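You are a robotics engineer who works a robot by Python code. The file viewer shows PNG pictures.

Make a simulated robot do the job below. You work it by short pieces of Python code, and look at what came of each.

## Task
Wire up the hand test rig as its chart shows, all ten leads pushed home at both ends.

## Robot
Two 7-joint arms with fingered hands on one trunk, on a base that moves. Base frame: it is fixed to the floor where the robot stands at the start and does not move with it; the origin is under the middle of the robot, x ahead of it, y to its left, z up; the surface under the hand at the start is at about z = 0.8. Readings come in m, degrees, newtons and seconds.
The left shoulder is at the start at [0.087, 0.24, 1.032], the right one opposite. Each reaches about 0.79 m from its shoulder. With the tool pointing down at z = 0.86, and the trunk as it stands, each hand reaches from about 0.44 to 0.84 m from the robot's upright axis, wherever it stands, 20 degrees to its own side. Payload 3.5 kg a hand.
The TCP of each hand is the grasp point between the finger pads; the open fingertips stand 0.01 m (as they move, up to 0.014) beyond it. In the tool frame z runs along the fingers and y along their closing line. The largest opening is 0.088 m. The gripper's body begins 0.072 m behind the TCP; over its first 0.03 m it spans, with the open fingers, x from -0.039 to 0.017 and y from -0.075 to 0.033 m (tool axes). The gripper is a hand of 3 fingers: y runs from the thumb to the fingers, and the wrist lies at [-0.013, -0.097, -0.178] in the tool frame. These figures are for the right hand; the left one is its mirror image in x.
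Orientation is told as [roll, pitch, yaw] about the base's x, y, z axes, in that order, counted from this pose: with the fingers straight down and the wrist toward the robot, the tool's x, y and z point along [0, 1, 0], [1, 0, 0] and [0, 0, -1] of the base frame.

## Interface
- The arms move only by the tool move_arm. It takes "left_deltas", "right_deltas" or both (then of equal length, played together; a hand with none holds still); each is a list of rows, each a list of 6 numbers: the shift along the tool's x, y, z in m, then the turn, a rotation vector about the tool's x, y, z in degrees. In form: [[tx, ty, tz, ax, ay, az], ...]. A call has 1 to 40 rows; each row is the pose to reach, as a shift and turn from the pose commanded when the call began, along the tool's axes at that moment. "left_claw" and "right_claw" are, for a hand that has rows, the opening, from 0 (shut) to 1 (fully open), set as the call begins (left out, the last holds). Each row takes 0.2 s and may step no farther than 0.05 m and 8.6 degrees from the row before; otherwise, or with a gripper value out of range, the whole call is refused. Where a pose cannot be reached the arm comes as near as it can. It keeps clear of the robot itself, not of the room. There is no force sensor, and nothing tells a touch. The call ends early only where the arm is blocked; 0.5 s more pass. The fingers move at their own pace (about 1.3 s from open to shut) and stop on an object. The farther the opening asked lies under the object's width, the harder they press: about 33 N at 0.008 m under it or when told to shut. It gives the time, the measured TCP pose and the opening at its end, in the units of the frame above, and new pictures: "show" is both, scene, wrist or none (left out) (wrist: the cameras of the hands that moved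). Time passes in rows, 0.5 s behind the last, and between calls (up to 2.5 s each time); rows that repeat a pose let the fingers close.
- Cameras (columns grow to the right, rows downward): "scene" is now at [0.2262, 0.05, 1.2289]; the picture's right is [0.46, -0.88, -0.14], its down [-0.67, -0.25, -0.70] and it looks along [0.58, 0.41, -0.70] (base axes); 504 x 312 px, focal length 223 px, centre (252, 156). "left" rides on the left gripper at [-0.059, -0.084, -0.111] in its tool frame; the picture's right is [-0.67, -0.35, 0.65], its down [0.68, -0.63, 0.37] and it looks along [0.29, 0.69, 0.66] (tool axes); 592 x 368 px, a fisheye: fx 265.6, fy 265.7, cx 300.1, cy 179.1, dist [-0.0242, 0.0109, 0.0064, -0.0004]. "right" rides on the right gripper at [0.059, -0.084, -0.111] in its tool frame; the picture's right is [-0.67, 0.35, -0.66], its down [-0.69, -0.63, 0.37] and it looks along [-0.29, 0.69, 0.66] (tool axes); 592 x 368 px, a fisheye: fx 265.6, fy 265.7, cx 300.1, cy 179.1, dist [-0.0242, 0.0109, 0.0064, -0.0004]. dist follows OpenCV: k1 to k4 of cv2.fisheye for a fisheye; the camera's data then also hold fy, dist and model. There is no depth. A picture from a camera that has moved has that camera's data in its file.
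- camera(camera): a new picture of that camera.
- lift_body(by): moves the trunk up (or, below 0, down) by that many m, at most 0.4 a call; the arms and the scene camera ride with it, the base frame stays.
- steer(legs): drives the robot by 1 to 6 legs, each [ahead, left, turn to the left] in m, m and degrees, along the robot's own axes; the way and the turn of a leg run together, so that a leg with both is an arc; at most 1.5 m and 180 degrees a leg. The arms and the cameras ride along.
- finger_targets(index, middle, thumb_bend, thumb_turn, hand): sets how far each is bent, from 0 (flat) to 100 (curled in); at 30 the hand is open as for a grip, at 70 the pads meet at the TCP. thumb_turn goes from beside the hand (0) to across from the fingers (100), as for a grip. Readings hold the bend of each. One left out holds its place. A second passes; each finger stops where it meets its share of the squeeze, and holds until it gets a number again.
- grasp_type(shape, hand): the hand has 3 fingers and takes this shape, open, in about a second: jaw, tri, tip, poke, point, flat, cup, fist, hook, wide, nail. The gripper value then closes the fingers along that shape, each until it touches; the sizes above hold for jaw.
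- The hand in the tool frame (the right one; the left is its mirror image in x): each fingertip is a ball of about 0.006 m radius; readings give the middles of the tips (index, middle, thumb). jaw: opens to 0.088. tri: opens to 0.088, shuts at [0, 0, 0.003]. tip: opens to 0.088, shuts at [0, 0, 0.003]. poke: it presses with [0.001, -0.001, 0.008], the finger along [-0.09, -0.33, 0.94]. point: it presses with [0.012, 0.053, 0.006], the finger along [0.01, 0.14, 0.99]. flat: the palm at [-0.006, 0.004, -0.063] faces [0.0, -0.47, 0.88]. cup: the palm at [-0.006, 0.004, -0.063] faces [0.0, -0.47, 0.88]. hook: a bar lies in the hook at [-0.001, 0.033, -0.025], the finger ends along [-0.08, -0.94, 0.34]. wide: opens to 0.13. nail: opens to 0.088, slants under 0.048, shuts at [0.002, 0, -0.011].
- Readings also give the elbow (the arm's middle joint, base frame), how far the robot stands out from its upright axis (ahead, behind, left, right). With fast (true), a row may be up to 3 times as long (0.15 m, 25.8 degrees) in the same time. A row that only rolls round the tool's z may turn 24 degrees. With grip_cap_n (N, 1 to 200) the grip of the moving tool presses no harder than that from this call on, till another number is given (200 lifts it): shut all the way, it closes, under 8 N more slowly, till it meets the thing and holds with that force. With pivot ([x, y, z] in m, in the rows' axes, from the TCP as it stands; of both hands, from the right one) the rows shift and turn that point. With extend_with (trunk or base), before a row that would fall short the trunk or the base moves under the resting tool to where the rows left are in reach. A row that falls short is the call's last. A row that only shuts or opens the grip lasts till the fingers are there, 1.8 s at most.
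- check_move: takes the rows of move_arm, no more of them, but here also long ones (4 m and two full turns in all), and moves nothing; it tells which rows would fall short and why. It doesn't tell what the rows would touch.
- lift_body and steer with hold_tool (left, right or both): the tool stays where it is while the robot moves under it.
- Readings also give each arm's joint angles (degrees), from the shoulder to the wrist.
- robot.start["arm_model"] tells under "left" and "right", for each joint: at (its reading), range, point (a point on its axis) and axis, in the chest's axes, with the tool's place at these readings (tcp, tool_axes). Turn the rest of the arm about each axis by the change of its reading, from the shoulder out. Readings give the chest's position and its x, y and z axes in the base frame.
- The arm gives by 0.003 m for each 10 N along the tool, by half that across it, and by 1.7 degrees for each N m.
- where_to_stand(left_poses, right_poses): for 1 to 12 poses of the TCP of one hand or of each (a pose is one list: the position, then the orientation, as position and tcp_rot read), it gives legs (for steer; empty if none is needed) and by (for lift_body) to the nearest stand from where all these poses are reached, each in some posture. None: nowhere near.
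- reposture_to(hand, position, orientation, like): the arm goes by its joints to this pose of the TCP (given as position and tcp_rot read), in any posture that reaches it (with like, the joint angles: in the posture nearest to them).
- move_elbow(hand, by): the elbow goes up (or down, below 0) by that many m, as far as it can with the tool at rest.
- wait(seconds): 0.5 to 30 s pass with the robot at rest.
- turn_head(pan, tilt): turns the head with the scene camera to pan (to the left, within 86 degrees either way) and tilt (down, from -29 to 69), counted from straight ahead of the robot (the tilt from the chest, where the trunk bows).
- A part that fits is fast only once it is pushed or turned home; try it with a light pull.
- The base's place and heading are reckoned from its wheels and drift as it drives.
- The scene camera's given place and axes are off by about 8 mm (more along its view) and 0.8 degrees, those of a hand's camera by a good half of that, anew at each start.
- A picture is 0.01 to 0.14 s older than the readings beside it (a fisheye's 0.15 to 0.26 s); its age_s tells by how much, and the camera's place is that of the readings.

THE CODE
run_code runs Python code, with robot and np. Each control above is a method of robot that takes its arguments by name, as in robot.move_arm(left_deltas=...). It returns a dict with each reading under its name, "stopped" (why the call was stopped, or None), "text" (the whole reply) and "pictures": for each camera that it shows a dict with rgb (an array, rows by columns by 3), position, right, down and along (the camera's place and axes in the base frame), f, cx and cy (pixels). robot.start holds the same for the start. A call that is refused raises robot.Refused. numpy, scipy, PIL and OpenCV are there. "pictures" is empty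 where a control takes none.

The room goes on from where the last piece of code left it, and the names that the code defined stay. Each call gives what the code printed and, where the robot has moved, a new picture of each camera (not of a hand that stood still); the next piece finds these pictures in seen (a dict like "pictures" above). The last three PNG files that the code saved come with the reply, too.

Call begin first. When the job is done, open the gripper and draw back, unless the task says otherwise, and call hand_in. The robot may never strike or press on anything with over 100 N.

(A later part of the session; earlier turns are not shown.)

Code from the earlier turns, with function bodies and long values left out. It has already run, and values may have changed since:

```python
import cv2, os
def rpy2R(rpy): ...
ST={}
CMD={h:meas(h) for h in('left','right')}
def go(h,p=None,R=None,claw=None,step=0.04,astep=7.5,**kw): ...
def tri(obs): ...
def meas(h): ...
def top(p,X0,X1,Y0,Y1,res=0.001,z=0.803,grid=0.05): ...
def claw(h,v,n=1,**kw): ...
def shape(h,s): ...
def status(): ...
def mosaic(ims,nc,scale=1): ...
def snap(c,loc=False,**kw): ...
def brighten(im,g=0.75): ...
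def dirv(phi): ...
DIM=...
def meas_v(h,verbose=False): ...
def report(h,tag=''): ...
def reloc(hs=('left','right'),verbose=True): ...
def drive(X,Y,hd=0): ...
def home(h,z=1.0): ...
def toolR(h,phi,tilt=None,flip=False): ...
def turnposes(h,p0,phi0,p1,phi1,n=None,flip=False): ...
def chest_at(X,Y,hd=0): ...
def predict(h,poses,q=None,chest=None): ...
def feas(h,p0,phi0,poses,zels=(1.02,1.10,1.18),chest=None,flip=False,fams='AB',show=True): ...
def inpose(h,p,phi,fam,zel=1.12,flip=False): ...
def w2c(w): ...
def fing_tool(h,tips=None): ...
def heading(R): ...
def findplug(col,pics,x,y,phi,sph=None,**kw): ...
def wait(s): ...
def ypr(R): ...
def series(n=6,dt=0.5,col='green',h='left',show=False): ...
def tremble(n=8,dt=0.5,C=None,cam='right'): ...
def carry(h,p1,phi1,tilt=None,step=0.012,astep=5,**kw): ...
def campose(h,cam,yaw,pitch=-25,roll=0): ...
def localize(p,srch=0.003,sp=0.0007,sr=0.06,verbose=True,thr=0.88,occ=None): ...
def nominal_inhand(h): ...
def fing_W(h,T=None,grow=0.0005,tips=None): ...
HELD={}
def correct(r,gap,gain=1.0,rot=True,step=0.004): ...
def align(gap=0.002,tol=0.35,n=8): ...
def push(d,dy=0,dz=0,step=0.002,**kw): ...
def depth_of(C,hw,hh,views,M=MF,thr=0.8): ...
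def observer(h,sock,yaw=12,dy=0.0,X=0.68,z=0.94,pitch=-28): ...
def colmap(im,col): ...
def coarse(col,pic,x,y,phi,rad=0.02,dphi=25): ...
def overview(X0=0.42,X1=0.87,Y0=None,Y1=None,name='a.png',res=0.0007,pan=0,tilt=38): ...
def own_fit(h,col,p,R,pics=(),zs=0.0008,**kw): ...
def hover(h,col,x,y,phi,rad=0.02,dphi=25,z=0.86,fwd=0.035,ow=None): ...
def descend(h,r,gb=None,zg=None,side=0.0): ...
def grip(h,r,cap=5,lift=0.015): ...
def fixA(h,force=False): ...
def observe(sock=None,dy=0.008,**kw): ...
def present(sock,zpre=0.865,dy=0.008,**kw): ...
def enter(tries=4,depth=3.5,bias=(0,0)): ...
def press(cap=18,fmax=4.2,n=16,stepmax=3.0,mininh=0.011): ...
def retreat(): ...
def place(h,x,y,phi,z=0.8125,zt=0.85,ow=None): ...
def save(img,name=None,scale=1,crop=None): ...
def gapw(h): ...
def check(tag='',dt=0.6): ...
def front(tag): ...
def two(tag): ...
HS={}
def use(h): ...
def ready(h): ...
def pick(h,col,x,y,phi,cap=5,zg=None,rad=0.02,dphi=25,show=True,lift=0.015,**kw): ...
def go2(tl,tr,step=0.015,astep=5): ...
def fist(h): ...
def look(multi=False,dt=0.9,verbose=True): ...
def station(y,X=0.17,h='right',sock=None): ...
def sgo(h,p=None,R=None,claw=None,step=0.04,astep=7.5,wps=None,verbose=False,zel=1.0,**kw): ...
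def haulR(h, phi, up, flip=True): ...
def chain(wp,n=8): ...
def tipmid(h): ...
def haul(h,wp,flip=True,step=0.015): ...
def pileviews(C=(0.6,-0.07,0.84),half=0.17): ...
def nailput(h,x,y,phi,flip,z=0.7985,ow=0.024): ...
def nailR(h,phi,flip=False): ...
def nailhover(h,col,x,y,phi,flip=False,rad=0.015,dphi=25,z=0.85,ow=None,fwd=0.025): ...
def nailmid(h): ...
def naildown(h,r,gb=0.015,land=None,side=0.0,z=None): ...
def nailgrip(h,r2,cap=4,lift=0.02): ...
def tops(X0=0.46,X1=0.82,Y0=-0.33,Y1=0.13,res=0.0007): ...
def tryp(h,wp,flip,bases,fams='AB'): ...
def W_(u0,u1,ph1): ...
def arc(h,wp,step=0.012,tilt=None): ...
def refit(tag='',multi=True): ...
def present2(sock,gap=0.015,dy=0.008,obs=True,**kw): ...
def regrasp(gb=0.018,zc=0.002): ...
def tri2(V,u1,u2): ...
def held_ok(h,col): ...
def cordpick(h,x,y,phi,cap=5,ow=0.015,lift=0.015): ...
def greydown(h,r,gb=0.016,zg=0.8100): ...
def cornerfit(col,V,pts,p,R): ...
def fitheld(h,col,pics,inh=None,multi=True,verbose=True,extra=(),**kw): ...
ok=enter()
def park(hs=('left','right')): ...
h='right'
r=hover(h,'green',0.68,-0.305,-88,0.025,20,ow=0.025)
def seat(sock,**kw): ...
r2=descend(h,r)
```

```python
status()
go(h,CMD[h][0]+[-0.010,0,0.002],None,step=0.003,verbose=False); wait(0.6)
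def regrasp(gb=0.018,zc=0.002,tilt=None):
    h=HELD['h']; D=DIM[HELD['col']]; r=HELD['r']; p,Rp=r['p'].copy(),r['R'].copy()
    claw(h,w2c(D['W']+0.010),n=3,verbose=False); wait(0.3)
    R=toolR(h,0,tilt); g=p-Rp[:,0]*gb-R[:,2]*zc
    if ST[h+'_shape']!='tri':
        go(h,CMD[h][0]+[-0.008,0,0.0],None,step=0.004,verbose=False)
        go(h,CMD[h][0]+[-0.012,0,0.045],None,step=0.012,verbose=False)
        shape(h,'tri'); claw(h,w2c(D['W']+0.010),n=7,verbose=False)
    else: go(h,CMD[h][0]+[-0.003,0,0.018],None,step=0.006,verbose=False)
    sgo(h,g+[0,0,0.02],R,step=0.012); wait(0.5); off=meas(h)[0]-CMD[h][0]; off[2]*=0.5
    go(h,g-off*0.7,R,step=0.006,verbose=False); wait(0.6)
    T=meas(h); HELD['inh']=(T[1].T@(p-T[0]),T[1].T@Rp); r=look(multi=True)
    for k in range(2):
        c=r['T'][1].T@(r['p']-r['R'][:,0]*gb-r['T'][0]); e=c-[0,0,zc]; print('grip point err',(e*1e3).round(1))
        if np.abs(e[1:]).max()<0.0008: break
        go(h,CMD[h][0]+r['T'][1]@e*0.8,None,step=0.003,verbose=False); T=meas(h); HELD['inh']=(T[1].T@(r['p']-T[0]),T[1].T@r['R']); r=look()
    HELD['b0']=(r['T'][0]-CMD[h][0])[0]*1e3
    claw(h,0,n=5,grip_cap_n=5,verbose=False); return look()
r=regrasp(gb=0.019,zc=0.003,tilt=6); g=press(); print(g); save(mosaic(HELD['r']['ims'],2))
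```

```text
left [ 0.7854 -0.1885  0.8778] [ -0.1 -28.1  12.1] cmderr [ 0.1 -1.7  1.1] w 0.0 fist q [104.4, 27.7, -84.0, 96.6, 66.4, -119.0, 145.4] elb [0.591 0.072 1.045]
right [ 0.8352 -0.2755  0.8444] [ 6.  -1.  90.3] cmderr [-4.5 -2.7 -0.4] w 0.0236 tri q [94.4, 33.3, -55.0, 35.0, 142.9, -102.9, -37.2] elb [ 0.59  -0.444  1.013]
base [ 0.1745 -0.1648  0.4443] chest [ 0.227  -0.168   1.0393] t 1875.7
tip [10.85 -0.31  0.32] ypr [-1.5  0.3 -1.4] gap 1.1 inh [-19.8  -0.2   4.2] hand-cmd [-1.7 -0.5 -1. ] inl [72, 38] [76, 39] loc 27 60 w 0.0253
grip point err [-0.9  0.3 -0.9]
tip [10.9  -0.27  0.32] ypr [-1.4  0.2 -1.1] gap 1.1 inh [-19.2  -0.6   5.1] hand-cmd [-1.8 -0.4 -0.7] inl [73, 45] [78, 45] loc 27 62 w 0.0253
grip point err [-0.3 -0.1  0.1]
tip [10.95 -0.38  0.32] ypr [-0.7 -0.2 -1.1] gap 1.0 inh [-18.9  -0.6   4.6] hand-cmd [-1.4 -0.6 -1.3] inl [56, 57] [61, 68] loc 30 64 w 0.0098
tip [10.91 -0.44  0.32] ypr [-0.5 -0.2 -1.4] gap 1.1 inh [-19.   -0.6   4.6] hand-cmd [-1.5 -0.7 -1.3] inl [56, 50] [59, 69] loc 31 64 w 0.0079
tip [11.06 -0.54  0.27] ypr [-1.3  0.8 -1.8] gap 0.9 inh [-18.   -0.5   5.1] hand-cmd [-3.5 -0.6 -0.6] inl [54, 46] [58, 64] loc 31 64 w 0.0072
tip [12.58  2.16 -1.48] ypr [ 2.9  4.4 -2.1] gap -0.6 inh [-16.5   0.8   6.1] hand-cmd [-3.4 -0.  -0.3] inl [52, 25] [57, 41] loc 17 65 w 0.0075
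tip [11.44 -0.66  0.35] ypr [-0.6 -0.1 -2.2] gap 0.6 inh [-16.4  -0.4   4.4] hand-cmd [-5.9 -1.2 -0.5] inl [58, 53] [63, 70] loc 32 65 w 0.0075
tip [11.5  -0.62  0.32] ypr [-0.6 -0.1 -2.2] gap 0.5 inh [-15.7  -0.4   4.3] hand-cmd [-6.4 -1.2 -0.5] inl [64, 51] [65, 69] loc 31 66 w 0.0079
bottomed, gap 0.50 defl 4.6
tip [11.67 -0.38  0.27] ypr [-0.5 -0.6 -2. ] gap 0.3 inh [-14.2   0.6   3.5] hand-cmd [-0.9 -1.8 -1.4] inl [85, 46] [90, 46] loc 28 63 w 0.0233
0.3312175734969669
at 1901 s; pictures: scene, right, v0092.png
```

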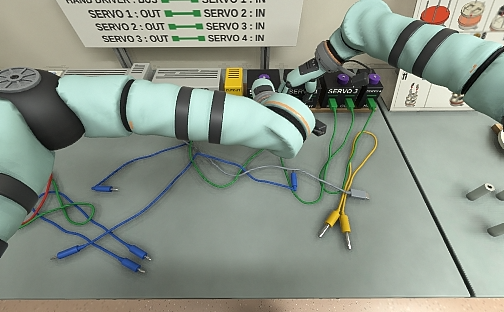

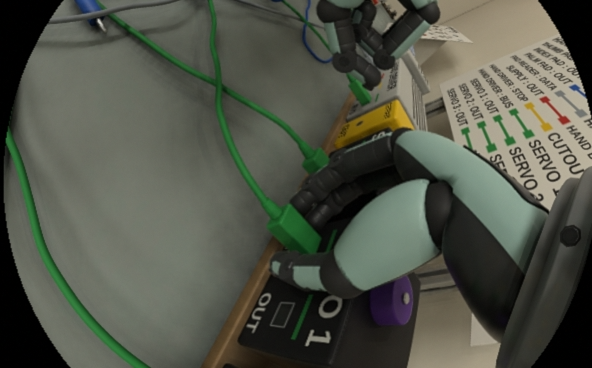

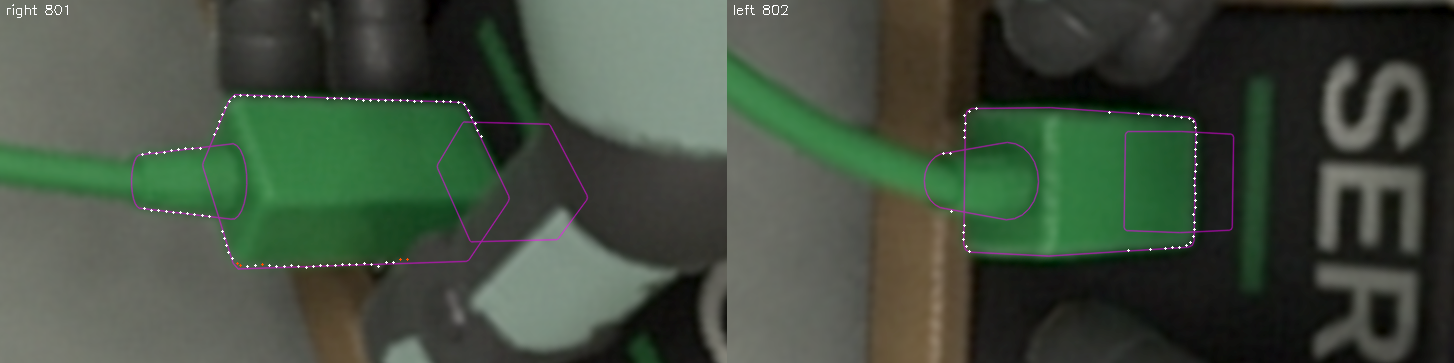

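```python
f=retreat(); HELD.clear(); HS.clear()
def handtilt(h): 
    z=CMD[h][1][:,2]; return np.degrees(np.arcsin(z[0]))
def seat(sock,pre=None,**kw):
    h=HELD['h']; r=(pre or present)(sock,**kw); ok=enter(); print('entered',ok,'hand tilt %.1f'%handtilt(h))
    if not ok: save(mosaic(HELD['r']['ims'],2)); raise RuntimeError('not entered')
    if handtilt(h)<0.5:
        claw(h,0,n=3,grip_cap_n=12,verbose=False); look(); push(3.5); regrasp(gb=0.019,zc=0.003,tilt=6)
    g=press(); print('gap',g); return g
park(); station(0.20,X=0.13,h='left'); h='left'
PP=[]
for cam,yw,pt in (([0.55,0.30,0.95],-10,-5),([0.49,0.26,0.97],-10,0)):
    p_,R_=campose('left',cam,yw,pt); print(p_)
    sgo('left',p_,R_); wait(0.9); PP.append(snap('left'))
save(mosaic([brighten(top(q,0.46,0.77,0.10,0.49,0.0005,z=0.806)) for q in PP],2))
```

```text
SEATED s1in [-0.31 -0.17  0.09] [-0.4 -0.5 -0.7] [79, 38] [85, 41]
loc left 805 n 40 / 40 face 26 med 0.04 d mm [1.2 4.2 0.3] deg [-0.08  0.07 -0.12] sd [0.07 0.16 0.13]
reloc: base [0.125  0.1939 1.1443] -> [0.126  0.1991 1.0245]
[0.6437 0.3405 0.845 ]
[0.5744 0.3021 0.858 ]
at 1922 s; pictures: scene, right, left, v0093.png
```

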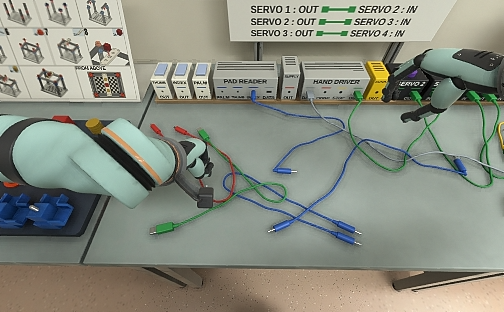

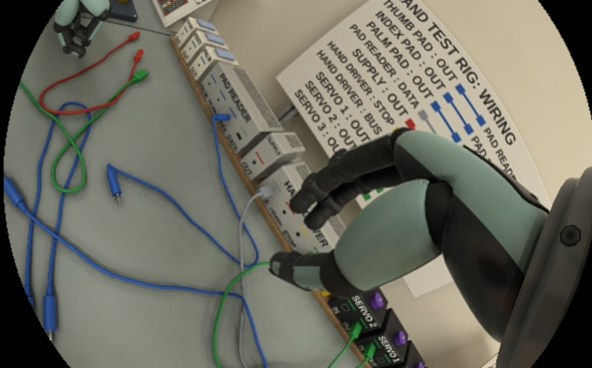

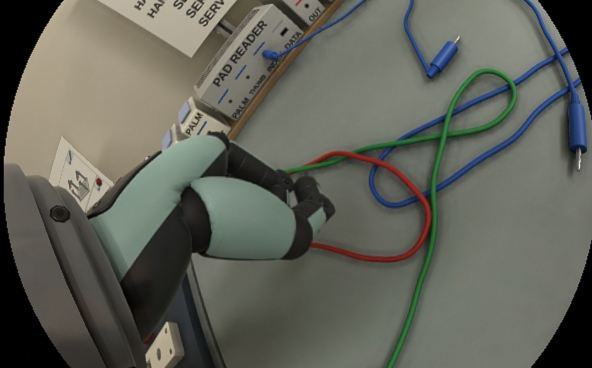

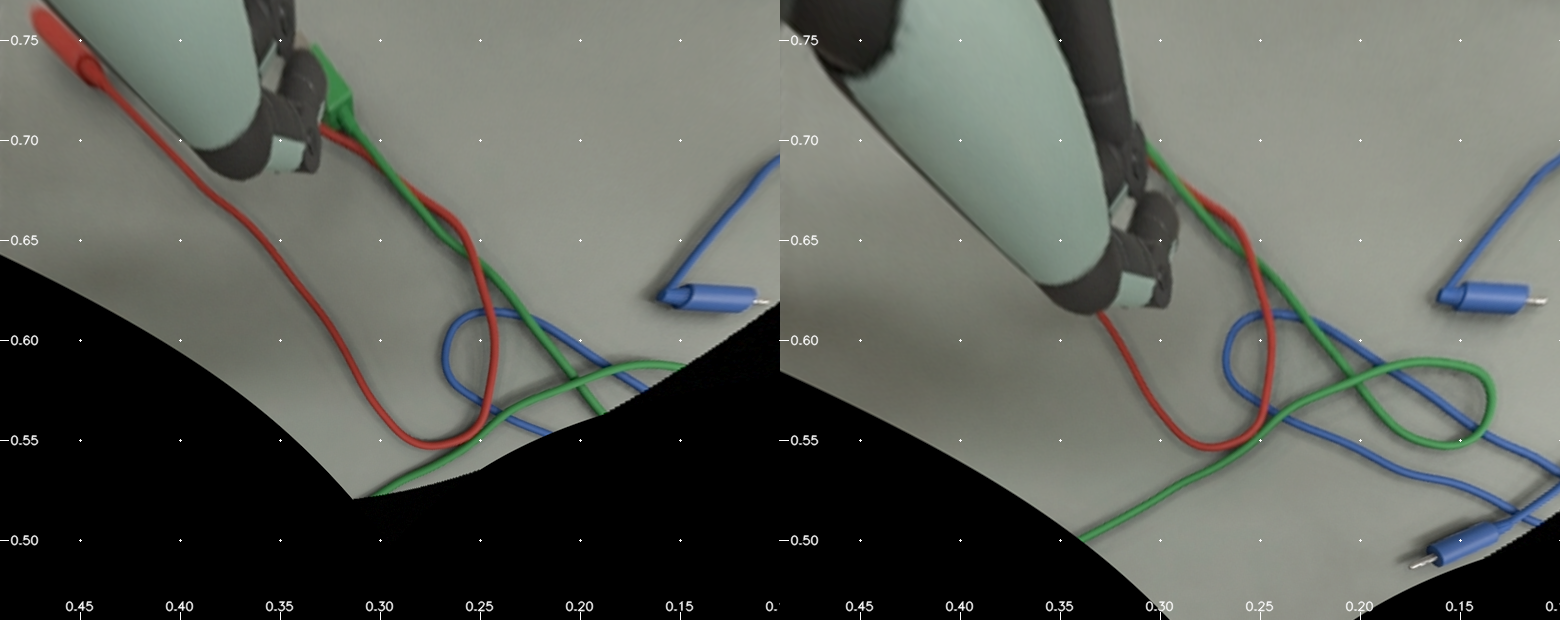

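```python
sgo(h,[0.66,0.33,0.90],toolR(h,10)); ready(h)
r=hover(h,'green',0.728,0.326,33,0.02,20,ow=0.024); assert r['ninl'][0]>50 and abs(ypr(r['R'])[2])<15
save(mosaic(r['ims']+[brighten(top(r['pic'],0.62,0.78,0.23,0.45,0.0003,z=0.806))],2))
```

```text
fit green p [0.7345 0.3364 0.8077] ypr [35.5  3.4 -4.9] sd mm [0.22 0.19 0.58] deg [0.95 1.28 0.48] inl [117] of [127] {}
coarse score 0.67
at 1928 s; pictures: scene, left, v0094.png
```

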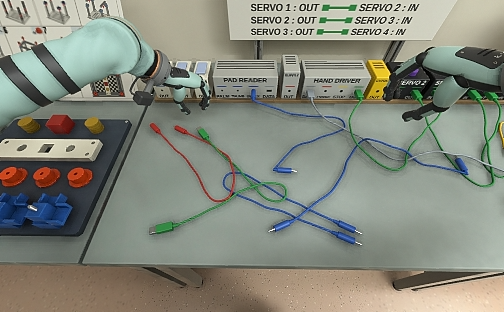

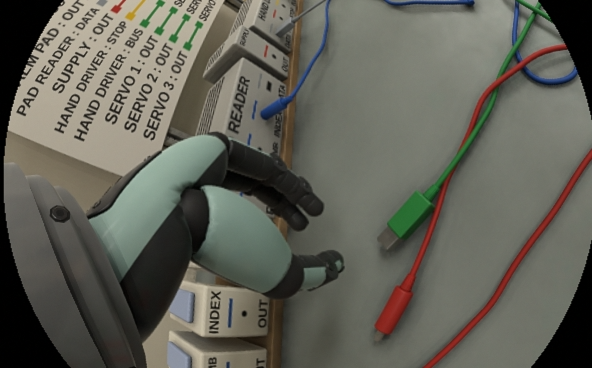

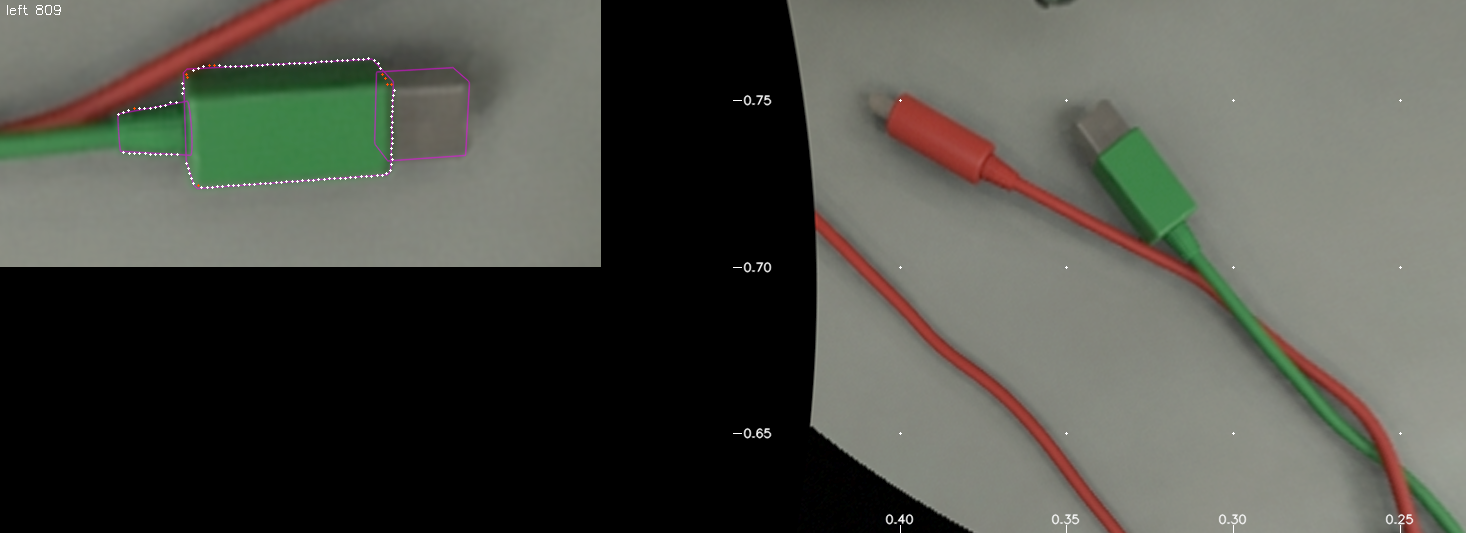

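```python
claw(h,w2c(0.0195),n=3,verbose=False)
r2=descend(h,r,gb=-0.002,zg=0.8112); phi=heading(r2['R'])
go(h,CMD[h][0]-dirv(phi)*0.015+[0,0,-0.0004],None,step=0.003,verbose=False); wait(0.7)
r3=own_fit(h,'green',r2['p'],r2['R'],srch=(0.003,0.0015,0.001))
f=grip(h,r3,4); check('up'); save(mosaic(r3['ims']+f['ims'],2))
```

```text
fit green p [0.7345 0.3361 0.8075] ypr [37.2 -0.4 -7.5] sd mm [0.32 0.17 0.42] deg [1.45 1.67 0.87] inl [104] of [118] {}
xy error mm [-0.7  0.   0. ]
fit green p [0.7348 0.3359 0.8069] ypr [35.8  0.3 -6.1] sd mm [0.36 0.16 0.35] deg [1.78 1.49 0.83] inl [92] of [97] {}
w 0.0095 [[-0.0063, 0.0095, 0.0038], [0.0071, 0.0094, 0.0039], [-0.0005, -0.0151, 0.0032]] inh [11.7 -1.6  5.8] ypr [38.9 -2.5 -3.8] inl [76] [79]
up gap 24.6 w 0.0095 [66.0, 67.0, 63.0, 100.0] inh [11.6 -1.7  5.7] rel [ 3.2 -2.3 -4.9] inl [82] OK
at 1943 s; pictures: scene, left, v0095.png
```

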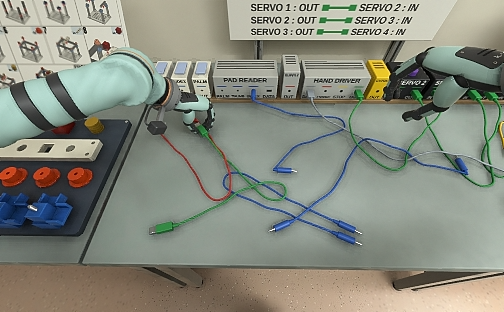

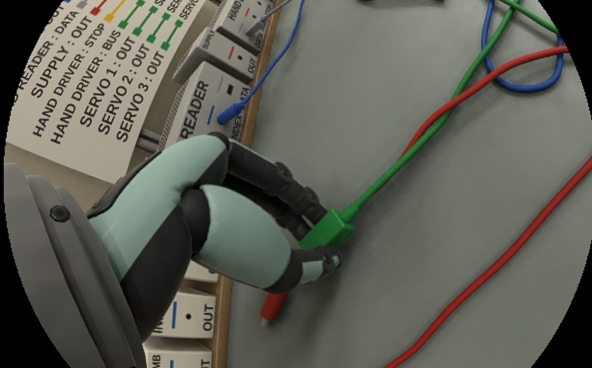

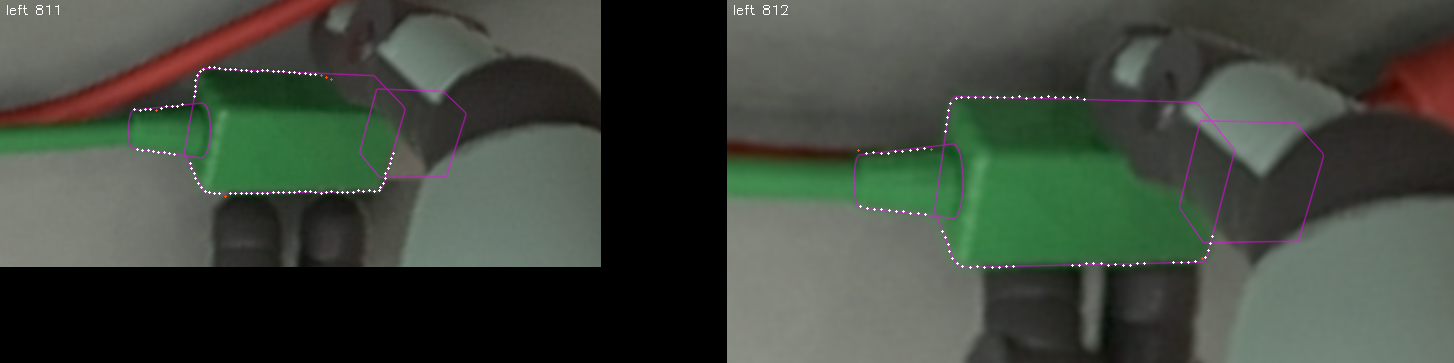

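```python
arc(h,[(0.715,0.335,0.85,42),(0.678,0.345,0.845,65)]); check('arc')
save(brighten(top(snap(h),0.56,0.78,0.2,0.45,0.0004,z=0.806)))
```

```text
arc gap 24.6 w 0.0095 [66.0, 67.0, 63.0, 100.0] inh [11.7 -1.5  5.7] rel [ 2.4 -2.4 -5. ] inl [85] OK
at 1946 s; pictures: scene, left, v0096.png
```

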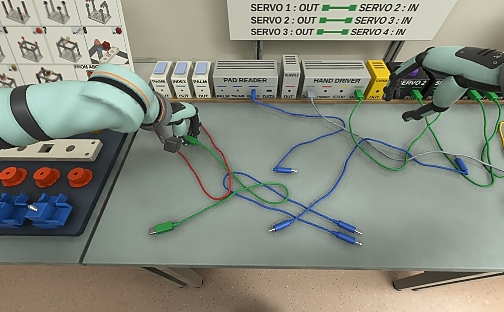

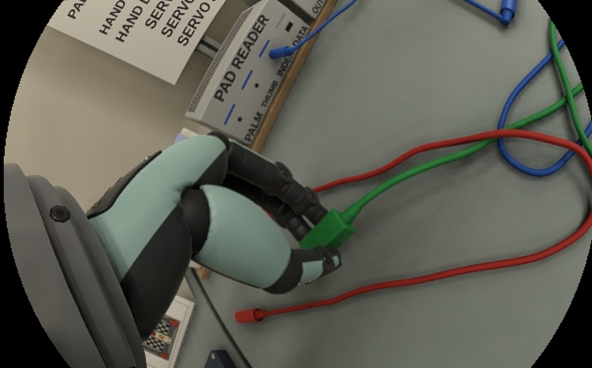

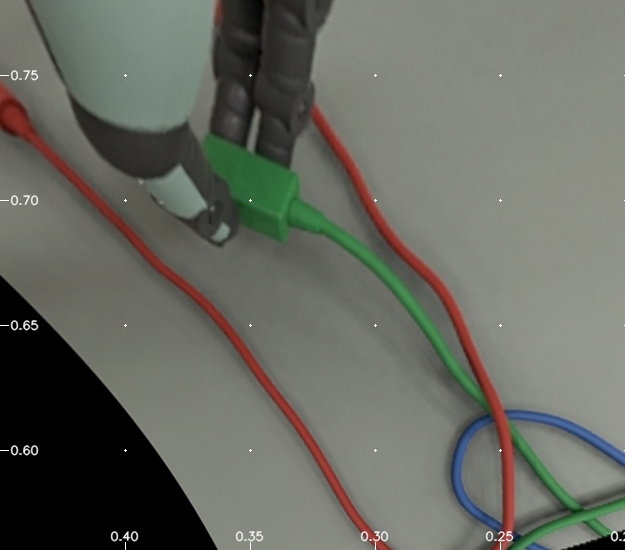

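```python
place(h,0.688,0.343,55,zt=0.845,ow=0.023)
sgo(h,[0.60,0.33,0.86],toolR(h,35)); wait(0.8); a=snap(h)
save(brighten(top(a,0.50,0.64,0.2,0.38,0.0003,z=0.8035,grid=0.02)))
```

```text
at 1955 s; pictures: scene, left, v0097.png
```

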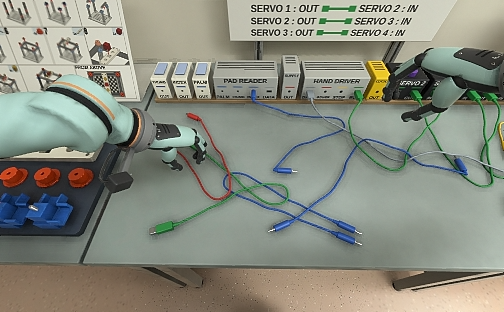

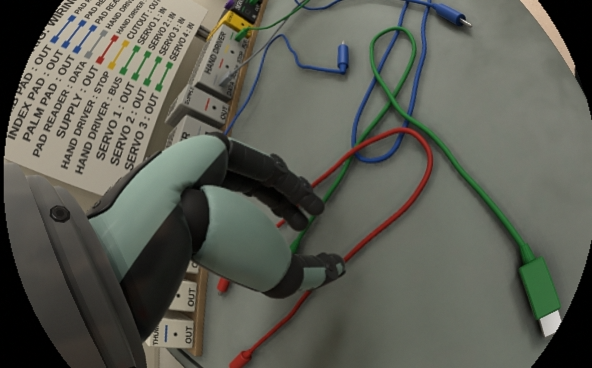

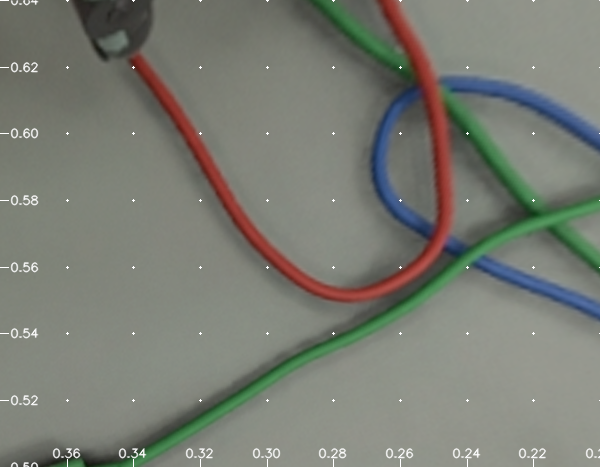

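```python
sgo(h,[0.58,0.31,0.89],toolR(h,45))
im=cordpick(h,0.562,0.299,48,ow=0.016)
sgo(h,wps=[([0.575,0.305,0.88],nailR(h,48)),([0.63,0.335,0.98],nailR(h,48)),([0.69,0.38,1.06],nailR(h,48))],step=0.015); wait(0.6)
save(mosaic([im,brighten(snap('right')['rgb'])],2))
```

```text
at 1973 s; pictures: scene, left, v0098.png
```

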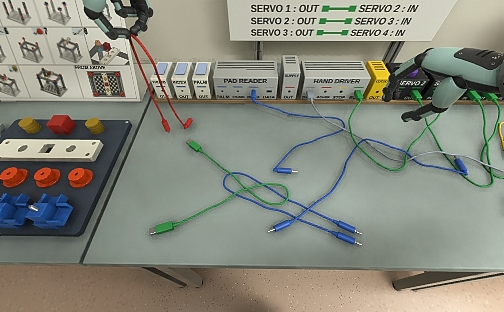

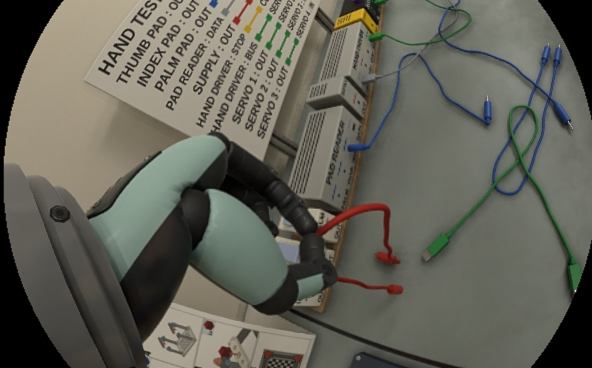

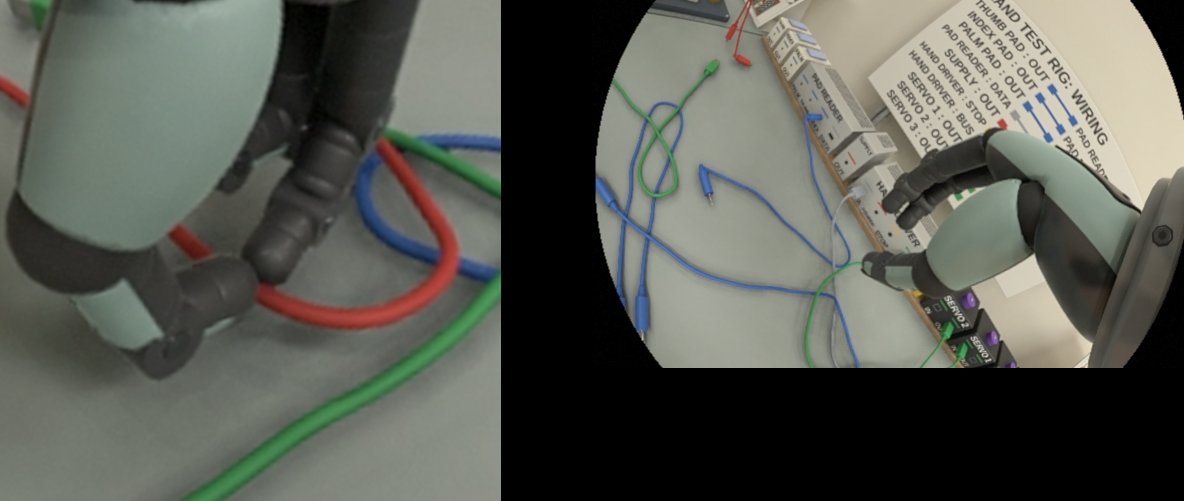

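```python
sgo(h,wps=[([0.69,0.385,1.15],nailR(h,48)),([0.60,0.30,1.16],nailR(h,60))],step=0.012); wait(0.8)
ims=[brighten(snap('scene')['rgb'])]
drive(0.07,-0.30,0); print(meas(h)[0]); wait(1)
ims+=[brighten(snap(h)['rgb'])]; save(mosaic(ims,2))
```

```text
[ 0.5488 -0.1993  1.1577]
at 1987 s; pictures: scene, right, left, v0099.png
```

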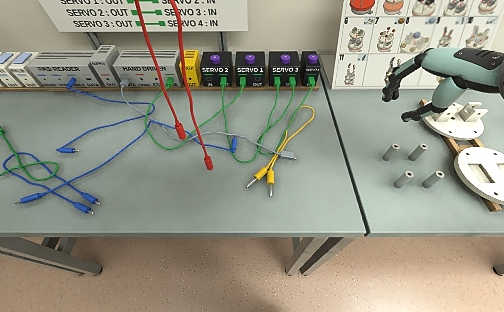

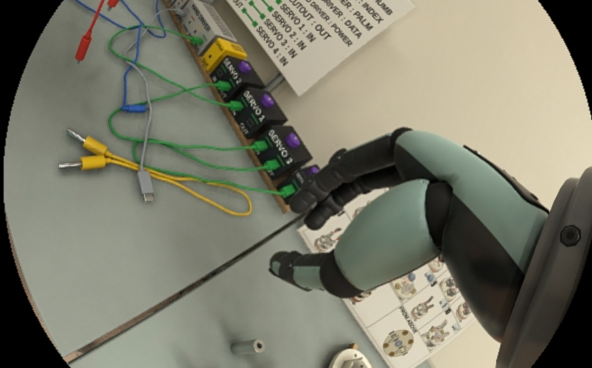

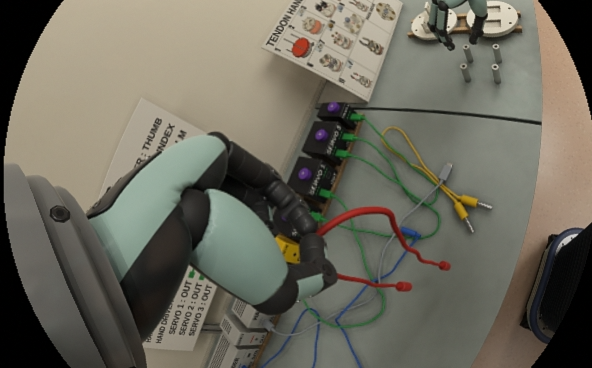

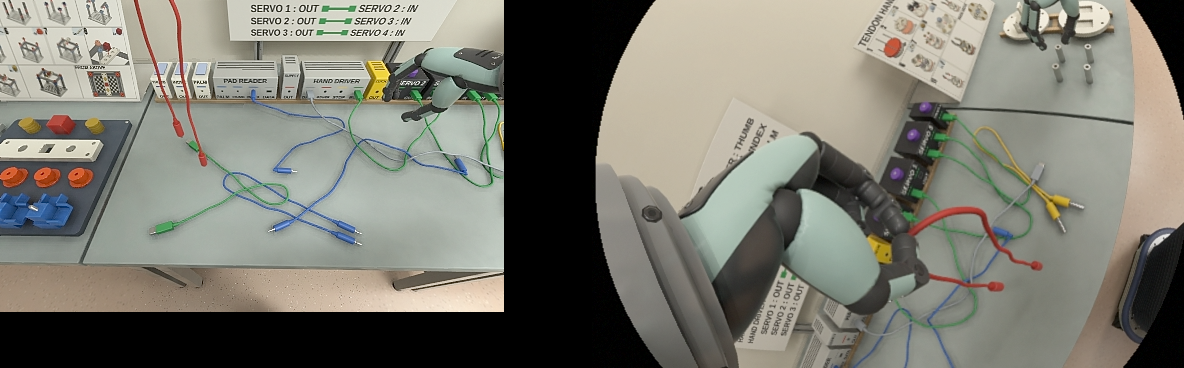

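```python
sgo(h,[0.53,-0.22,1.15],nailR(h,10),step=0.012,astep=5); wait(1.5)
a=snap('left'); s=snap('scene')
save(mosaic([cv2.resize(s['rgb'],None,fx=1.5,fy=1.5),cv2.resize(a['rgb'],None,fx=1.5,fy=1.5)],2))
```

```text
at 1991 s; pictures: scene, left, v0100.png
```

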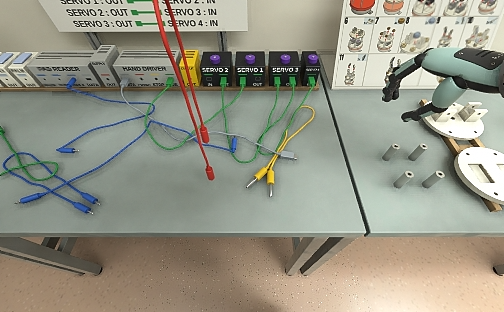

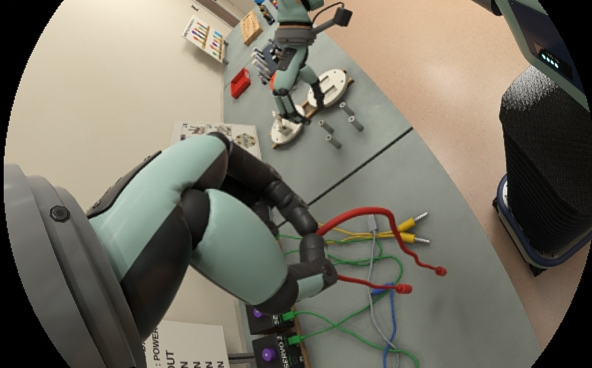

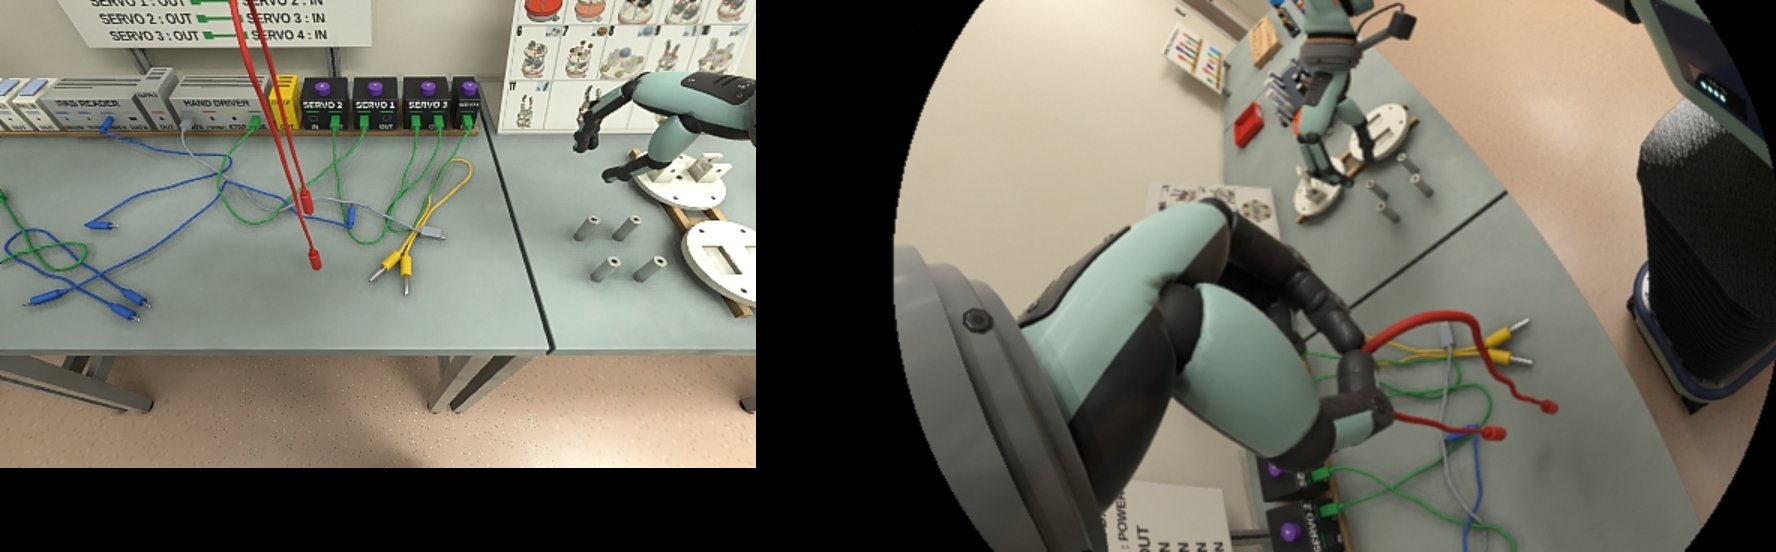

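```python
P1=tri([(s,(210,173)),(a,(441,271))]); P2=tri([(s,(204,134)),(a,(404,289))]); print(P1,P2,meas(h)[0])
```

```text
(array([ 0.5181, -0.2137,  0.8705]), [array([ 1.6, -1.3]), array([2.2, 0.9])]) (array([ 0.5621, -0.2069,  0.9288]), [array([ 1.7, -1.4]), array([2.6, 1.1])]) [ 0.533  -0.22    1.1498]
at 1991 s; pictures: none, as the robot has not moved
```

```python
R=nailR(h,10); wp=[([0.49,-0.31,1.15],R)]
for t in np.radians([0,12,25,40,55,70,82]): wp.append(([0.49+0.015*t/1.43,-0.31+0.295*np.sin(t)*0.98,0.797+0.305*np.cos(t)*0.98],R))
sgo(h,wps=wp,step=0.012); wait(0.5)
go(h,[0.505,-0.022,0.799],None,step=0.006,verbose=False); wait(0.4)
claw(h,w2c(0.022),n=4,verbose=False); wait(0.5); go(h,CMD[h][0]+[0,0,0.06],None,step=0.012,verbose=False)
park(); s=overview(Y0=-0.52,Y1=0.2,res=0.0006,pan=0)
```

```text
at 2013 s; pictures: scene, right, left, v0101.png
```

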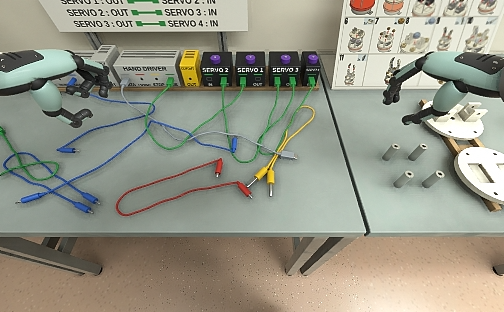

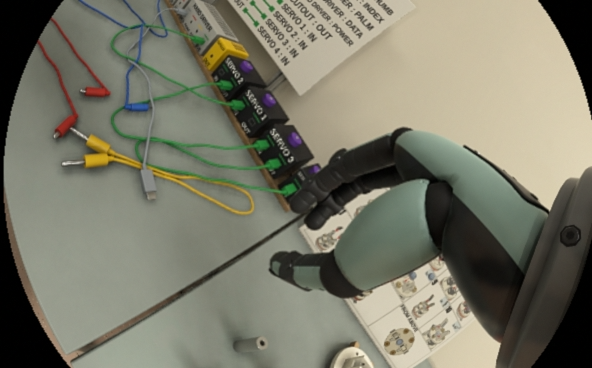

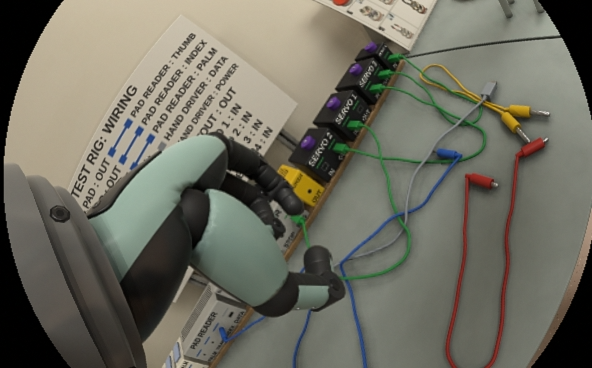

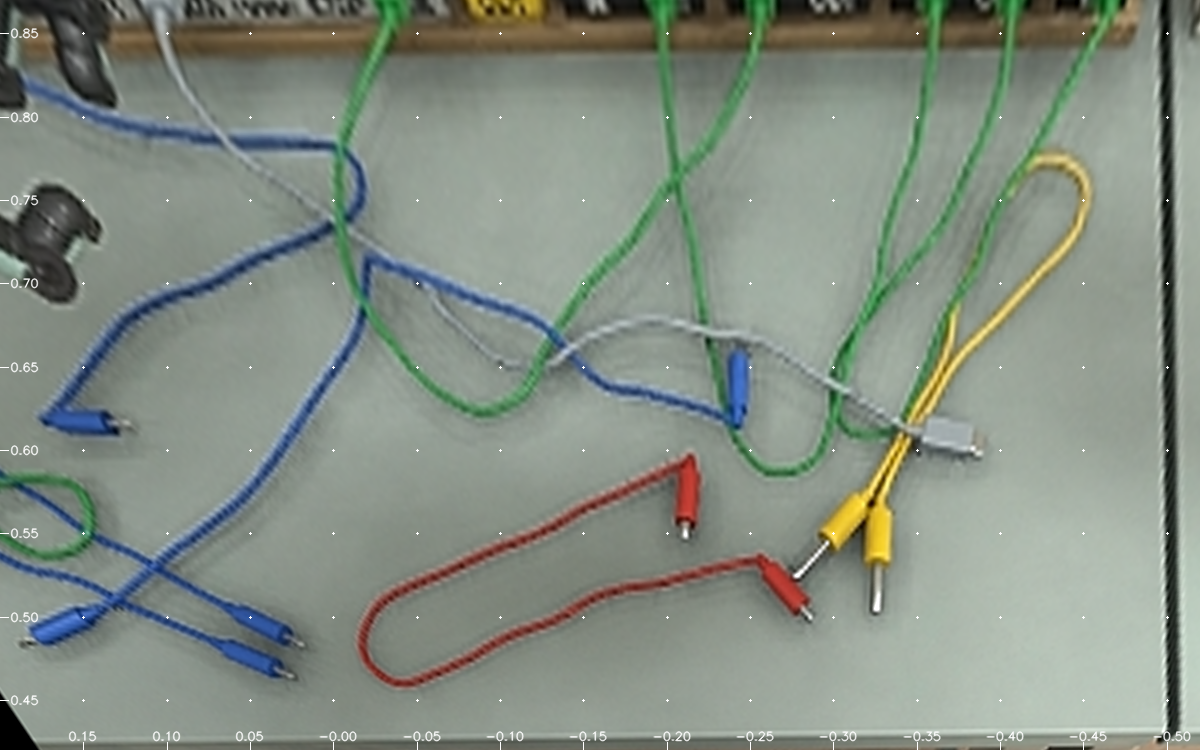

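```python
WR=[(0.688,0.343,0.811,55,4),(0.68,0.32,0.9,40,4),(0.65,0.22,1.08,0,4)]
WLf=[(0.487,0.37,0.811,100,4),(0.51,0.40,0.9,70,4),(0.62,0.45,1.08,10,4)]
bs=[(0.10,0.45),(0.10,0.35),(0.12,0.4),(0.14,0.3),(0.08,0.5)]
tryp('right',WR,False,bs); tryp('left',WLf,False,bs,fams='A')
```

```text
right flip False (0.1, 0.45) [('A', 1.1, 0.0, 1), ('A', 1.18, 0.0, 1), ('B', 1.02, 0.0, 47), ('B', 1.1, 0.0, 1), ('B', 1.18, 0.0, 1)]
right flip False (0.1, 0.35) [('A', 1.02, 0.0, 1), ('A', 1.1, 0.0, 1), ('A', 1.18, 0.0, 1), ('B', 1.02, 0.0, 31), ('B', 1.1, 0.0, 1), ('B', 1.18, 0.0, 1)]
right flip False (0.12, 0.4) [('A', 1.02, 0.0, 1), ('A', 1.1, 0.0, 1), ('A', 1.18, 0.0, 1), ('B', 1.02, 0.0, 53), ('B', 1.1, 0.0, 12), ('B', 1.18, 0.0, 1)]
right flip False (0.14, 0.3) [('A', 1.02, 0.0, 2), ('A', 1.1, 0.0, 1), ('A', 1.18, 0.0, 1), ('B', 1.02, 0.0, 43), ('B', 1.1, 0.0, 1), ('B', 1.18, 0.0, 1)]
right flip False (0.08, 0.5) [('A', 1.1, 0.0, 1), ('A', 1.18, 0.0, 1), ('B', 1.02, 0.0, 36), ('B', 1.1, 0.0, 1), ('B', 1.18, 0.0, 1)]
left flip False (0.1, 0.45) [('A', 1.18, 0.0, 5)]
left flip False (0.1, 0.35) []
left flip False (0.12, 0.4) [('A', 1.02, 0.297, 1)]
left flip False (0.14, 0.3) []
left flip False (0.08, 0.5) [('A', 1.1, 0.0, 8)]
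at 2013 s; pictures: none, as the robot has not moved
```

```python
WLf=[(0.487,0.37,0.811,100,0),(0.51,0.40,0.9,85,0),(0.60,0.47,1.08,70,0)]
tryp('left',WLf,True,[(0.12,0.4),(0.12,0.3),(0.10,0.35),(0.14,0.3)],fams='B')
```

```text
left flip True (0.12, 0.4) [('B', 1.02, 0.0, 1), ('B', 1.1, 0.0, 1), ('B', 1.18, 0.0, 2)]
left flip True (0.12, 0.3) [('B', 1.02, 0.0, 1), ('B', 1.1, 0.0, 1), ('B', 1.18, 0.0, 9)]
left flip True (0.1, 0.35) [('B', 1.02, 0.0, 1), ('B', 1.1, 0.0, 1), ('B', 1.18, 0.0, 1)]
left flip True (0.14, 0.3) [('B', 1.02, 0.0, 1), ('B', 1.1, 0.0, 3), ('B', 1.18, 0.0, 12)]
at 2013 s; pictures: none, as the robot has not moved
```

```python
WR=[(0.487,0.37,0.811,100,4),(0.50,0.33,0.88,85,4),(0.60,0.2,0.95,30,4),(0.62,0.25,1.08,0,4)]
tryp('right',WR,False,[(0.11,0.42),(0.08,0.42),(0.11,0.35)],fams='B')
tryp('left',[(0.688,0.343,0.811,55,4),(0.68,0.37,0.9,40,4),(0.62,0.47,1.08,10,4)],False,[(0.11,0.42),(0.08,0.42),(0.11,0.35)],fams='A')
ready('left'); claw('left',w2c(0.025),n=6,verbose=False); claw('right',w2c(0.025),n=3,verbose=False)
drive(0.11,0.36,0); h='right'
sgo(h,[0.70,0.28,0.93],rpy2R([0,-22,-12])); reloc((h,))
```

```text
right flip False (0.11, 0.42) [('B', 1.02, 0.0, 36), ('B', 1.1, 0.0, 36), ('B', 1.18, 0.0, 3)]
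right flip False (0.08, 0.42) [('B', 1.02, 0.0, 43), ('B', 1.1, 0.0, 38), ('B', 1.18, 0.0, 1)]
right flip False (0.11, 0.35) [('B', 1.02, 0.0, 43), ('B', 1.1, 0.0, 33), ('B', 1.18, 0.0, 1)]
left flip False (0.11, 0.42) [('A', 1.02, 0.0, 24), ('A', 1.1, 0.0, 18), ('A', 1.18, 0.0, 11)]
left flip False (0.08, 0.42) [('A', 1.02, 0.0, 24), ('A', 1.1, 0.0, 16), ('A', 1.18, 0.0, 7)]
left flip False (0.11, 0.35) [('A', 1.02, 0.0, 17), ('A', 1.1, 0.0, 11), ('A', 1.18, 0.0, 5)]
loc right 824 n 55 / 55 face 22 med 0.09 d mm [-0.4  2.5  1.8] deg [ 0.01  0.15 -0.12] sd [0.1  0.18 0.17]
reloc: base [0.1025 0.3556 0.0245] -> [ 0.1021  0.3592 -0.0977]
at 2024 s; pictures: scene, right, left
```

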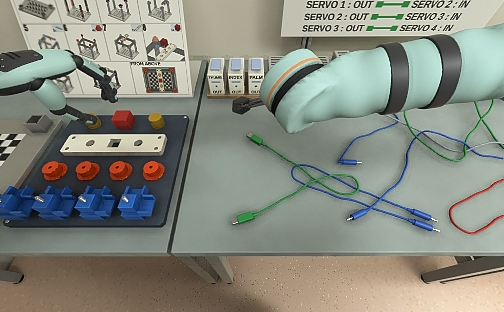

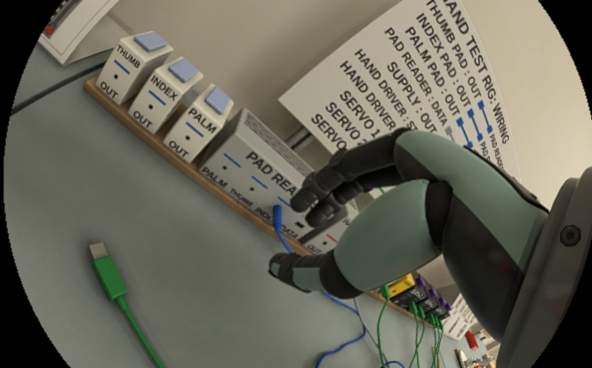

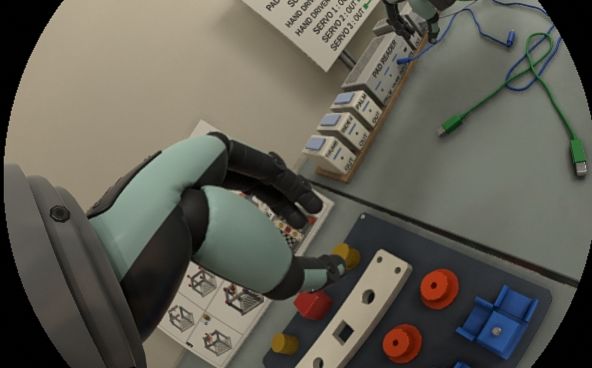

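```python
sgo(h,[0.60,0.25,1.0],None); inpose(h,np.array([0.52,0.33,0.94]),100,'B',1.08)
HELD.clear(); HS.clear()
r=hover(h,'green',0.487,0.37,100,0.025,20,ow=0.025); assert r['ninl'][0]>50 and abs(ypr(r['R'])[2])<15
r2=descend(h,r); f=grip(h,r2,4); check('up'); ims=f['ims']
arc(h,[(0.495,0.34,0.88,90),(0.54,0.22,0.93,55),(0.58,0.13,0.95,30)]); check('arc'); HS[h]=dict(HELD)
h='left'; HELD.clear(); sgo(h,[0.66,0.42,0.93],toolR(h,50))
r=hover(h,'green',0.685,0.338,55,0.035,25,ow=0.025); save(mosaic(ims+r['ims'],2))
```

```text
right [0.5206 0.3303 0.9402] [  -4.1    0.2 -170.1] [106.7, 38.3, -67.7, 91.6, -96.9, 133.8, 23.7] [0.5185 0.0767 1.087 ]
fit green p [0.4882 0.3855 0.8071] ypr [108.9   1.9   1.4] sd mm [0.29 0.14 0.54] deg [1.54 1.74 0.77] inl [114] of [126] {}
coarse score 0.64
fit green p [0.4863 0.386  0.8068] ypr [107.  -1.  -1.] sd mm [0.43 0.2  0.4 ] deg [2.67 1.15 0.9 ] inl [87] of [95] {}
xy error mm [-1.2 -1.2  0. ]
w 0.0095 [[0.0074, 0.0123, 0.0025], [-0.0086, 0.0098, 0.0039], [-0.0004, -0.0131, 0.003]] inh [-17.8  -0.1   6.9] ypr [105.2   0.4  -5.7] inl [49] [49]
up gap 24.2 w 0.0095 [65.0, 65.0, 65.0, 100.0] inh [-17.7  -0.2   6.8] rel [-3.3  0.5 -7.3] inl [48] OK
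arc gap 23.6 w 0.0102 [65.0, 66.0, 65.0, 100.0] inh [-17.8  -0.    6.4] rel [-2.1 -0.9 -7.5] inl [45] OK
fit green p [0.6671 0.3207 0.8069] ypr [67.5  2.5 -3.7] sd mm [0.25 0.26 0.63] deg [1.26 1.75 0.71] inl [104] of [106] {}
coarse score 0.49
at 2054 s; pictures: scene, right, left, v0102.png
```

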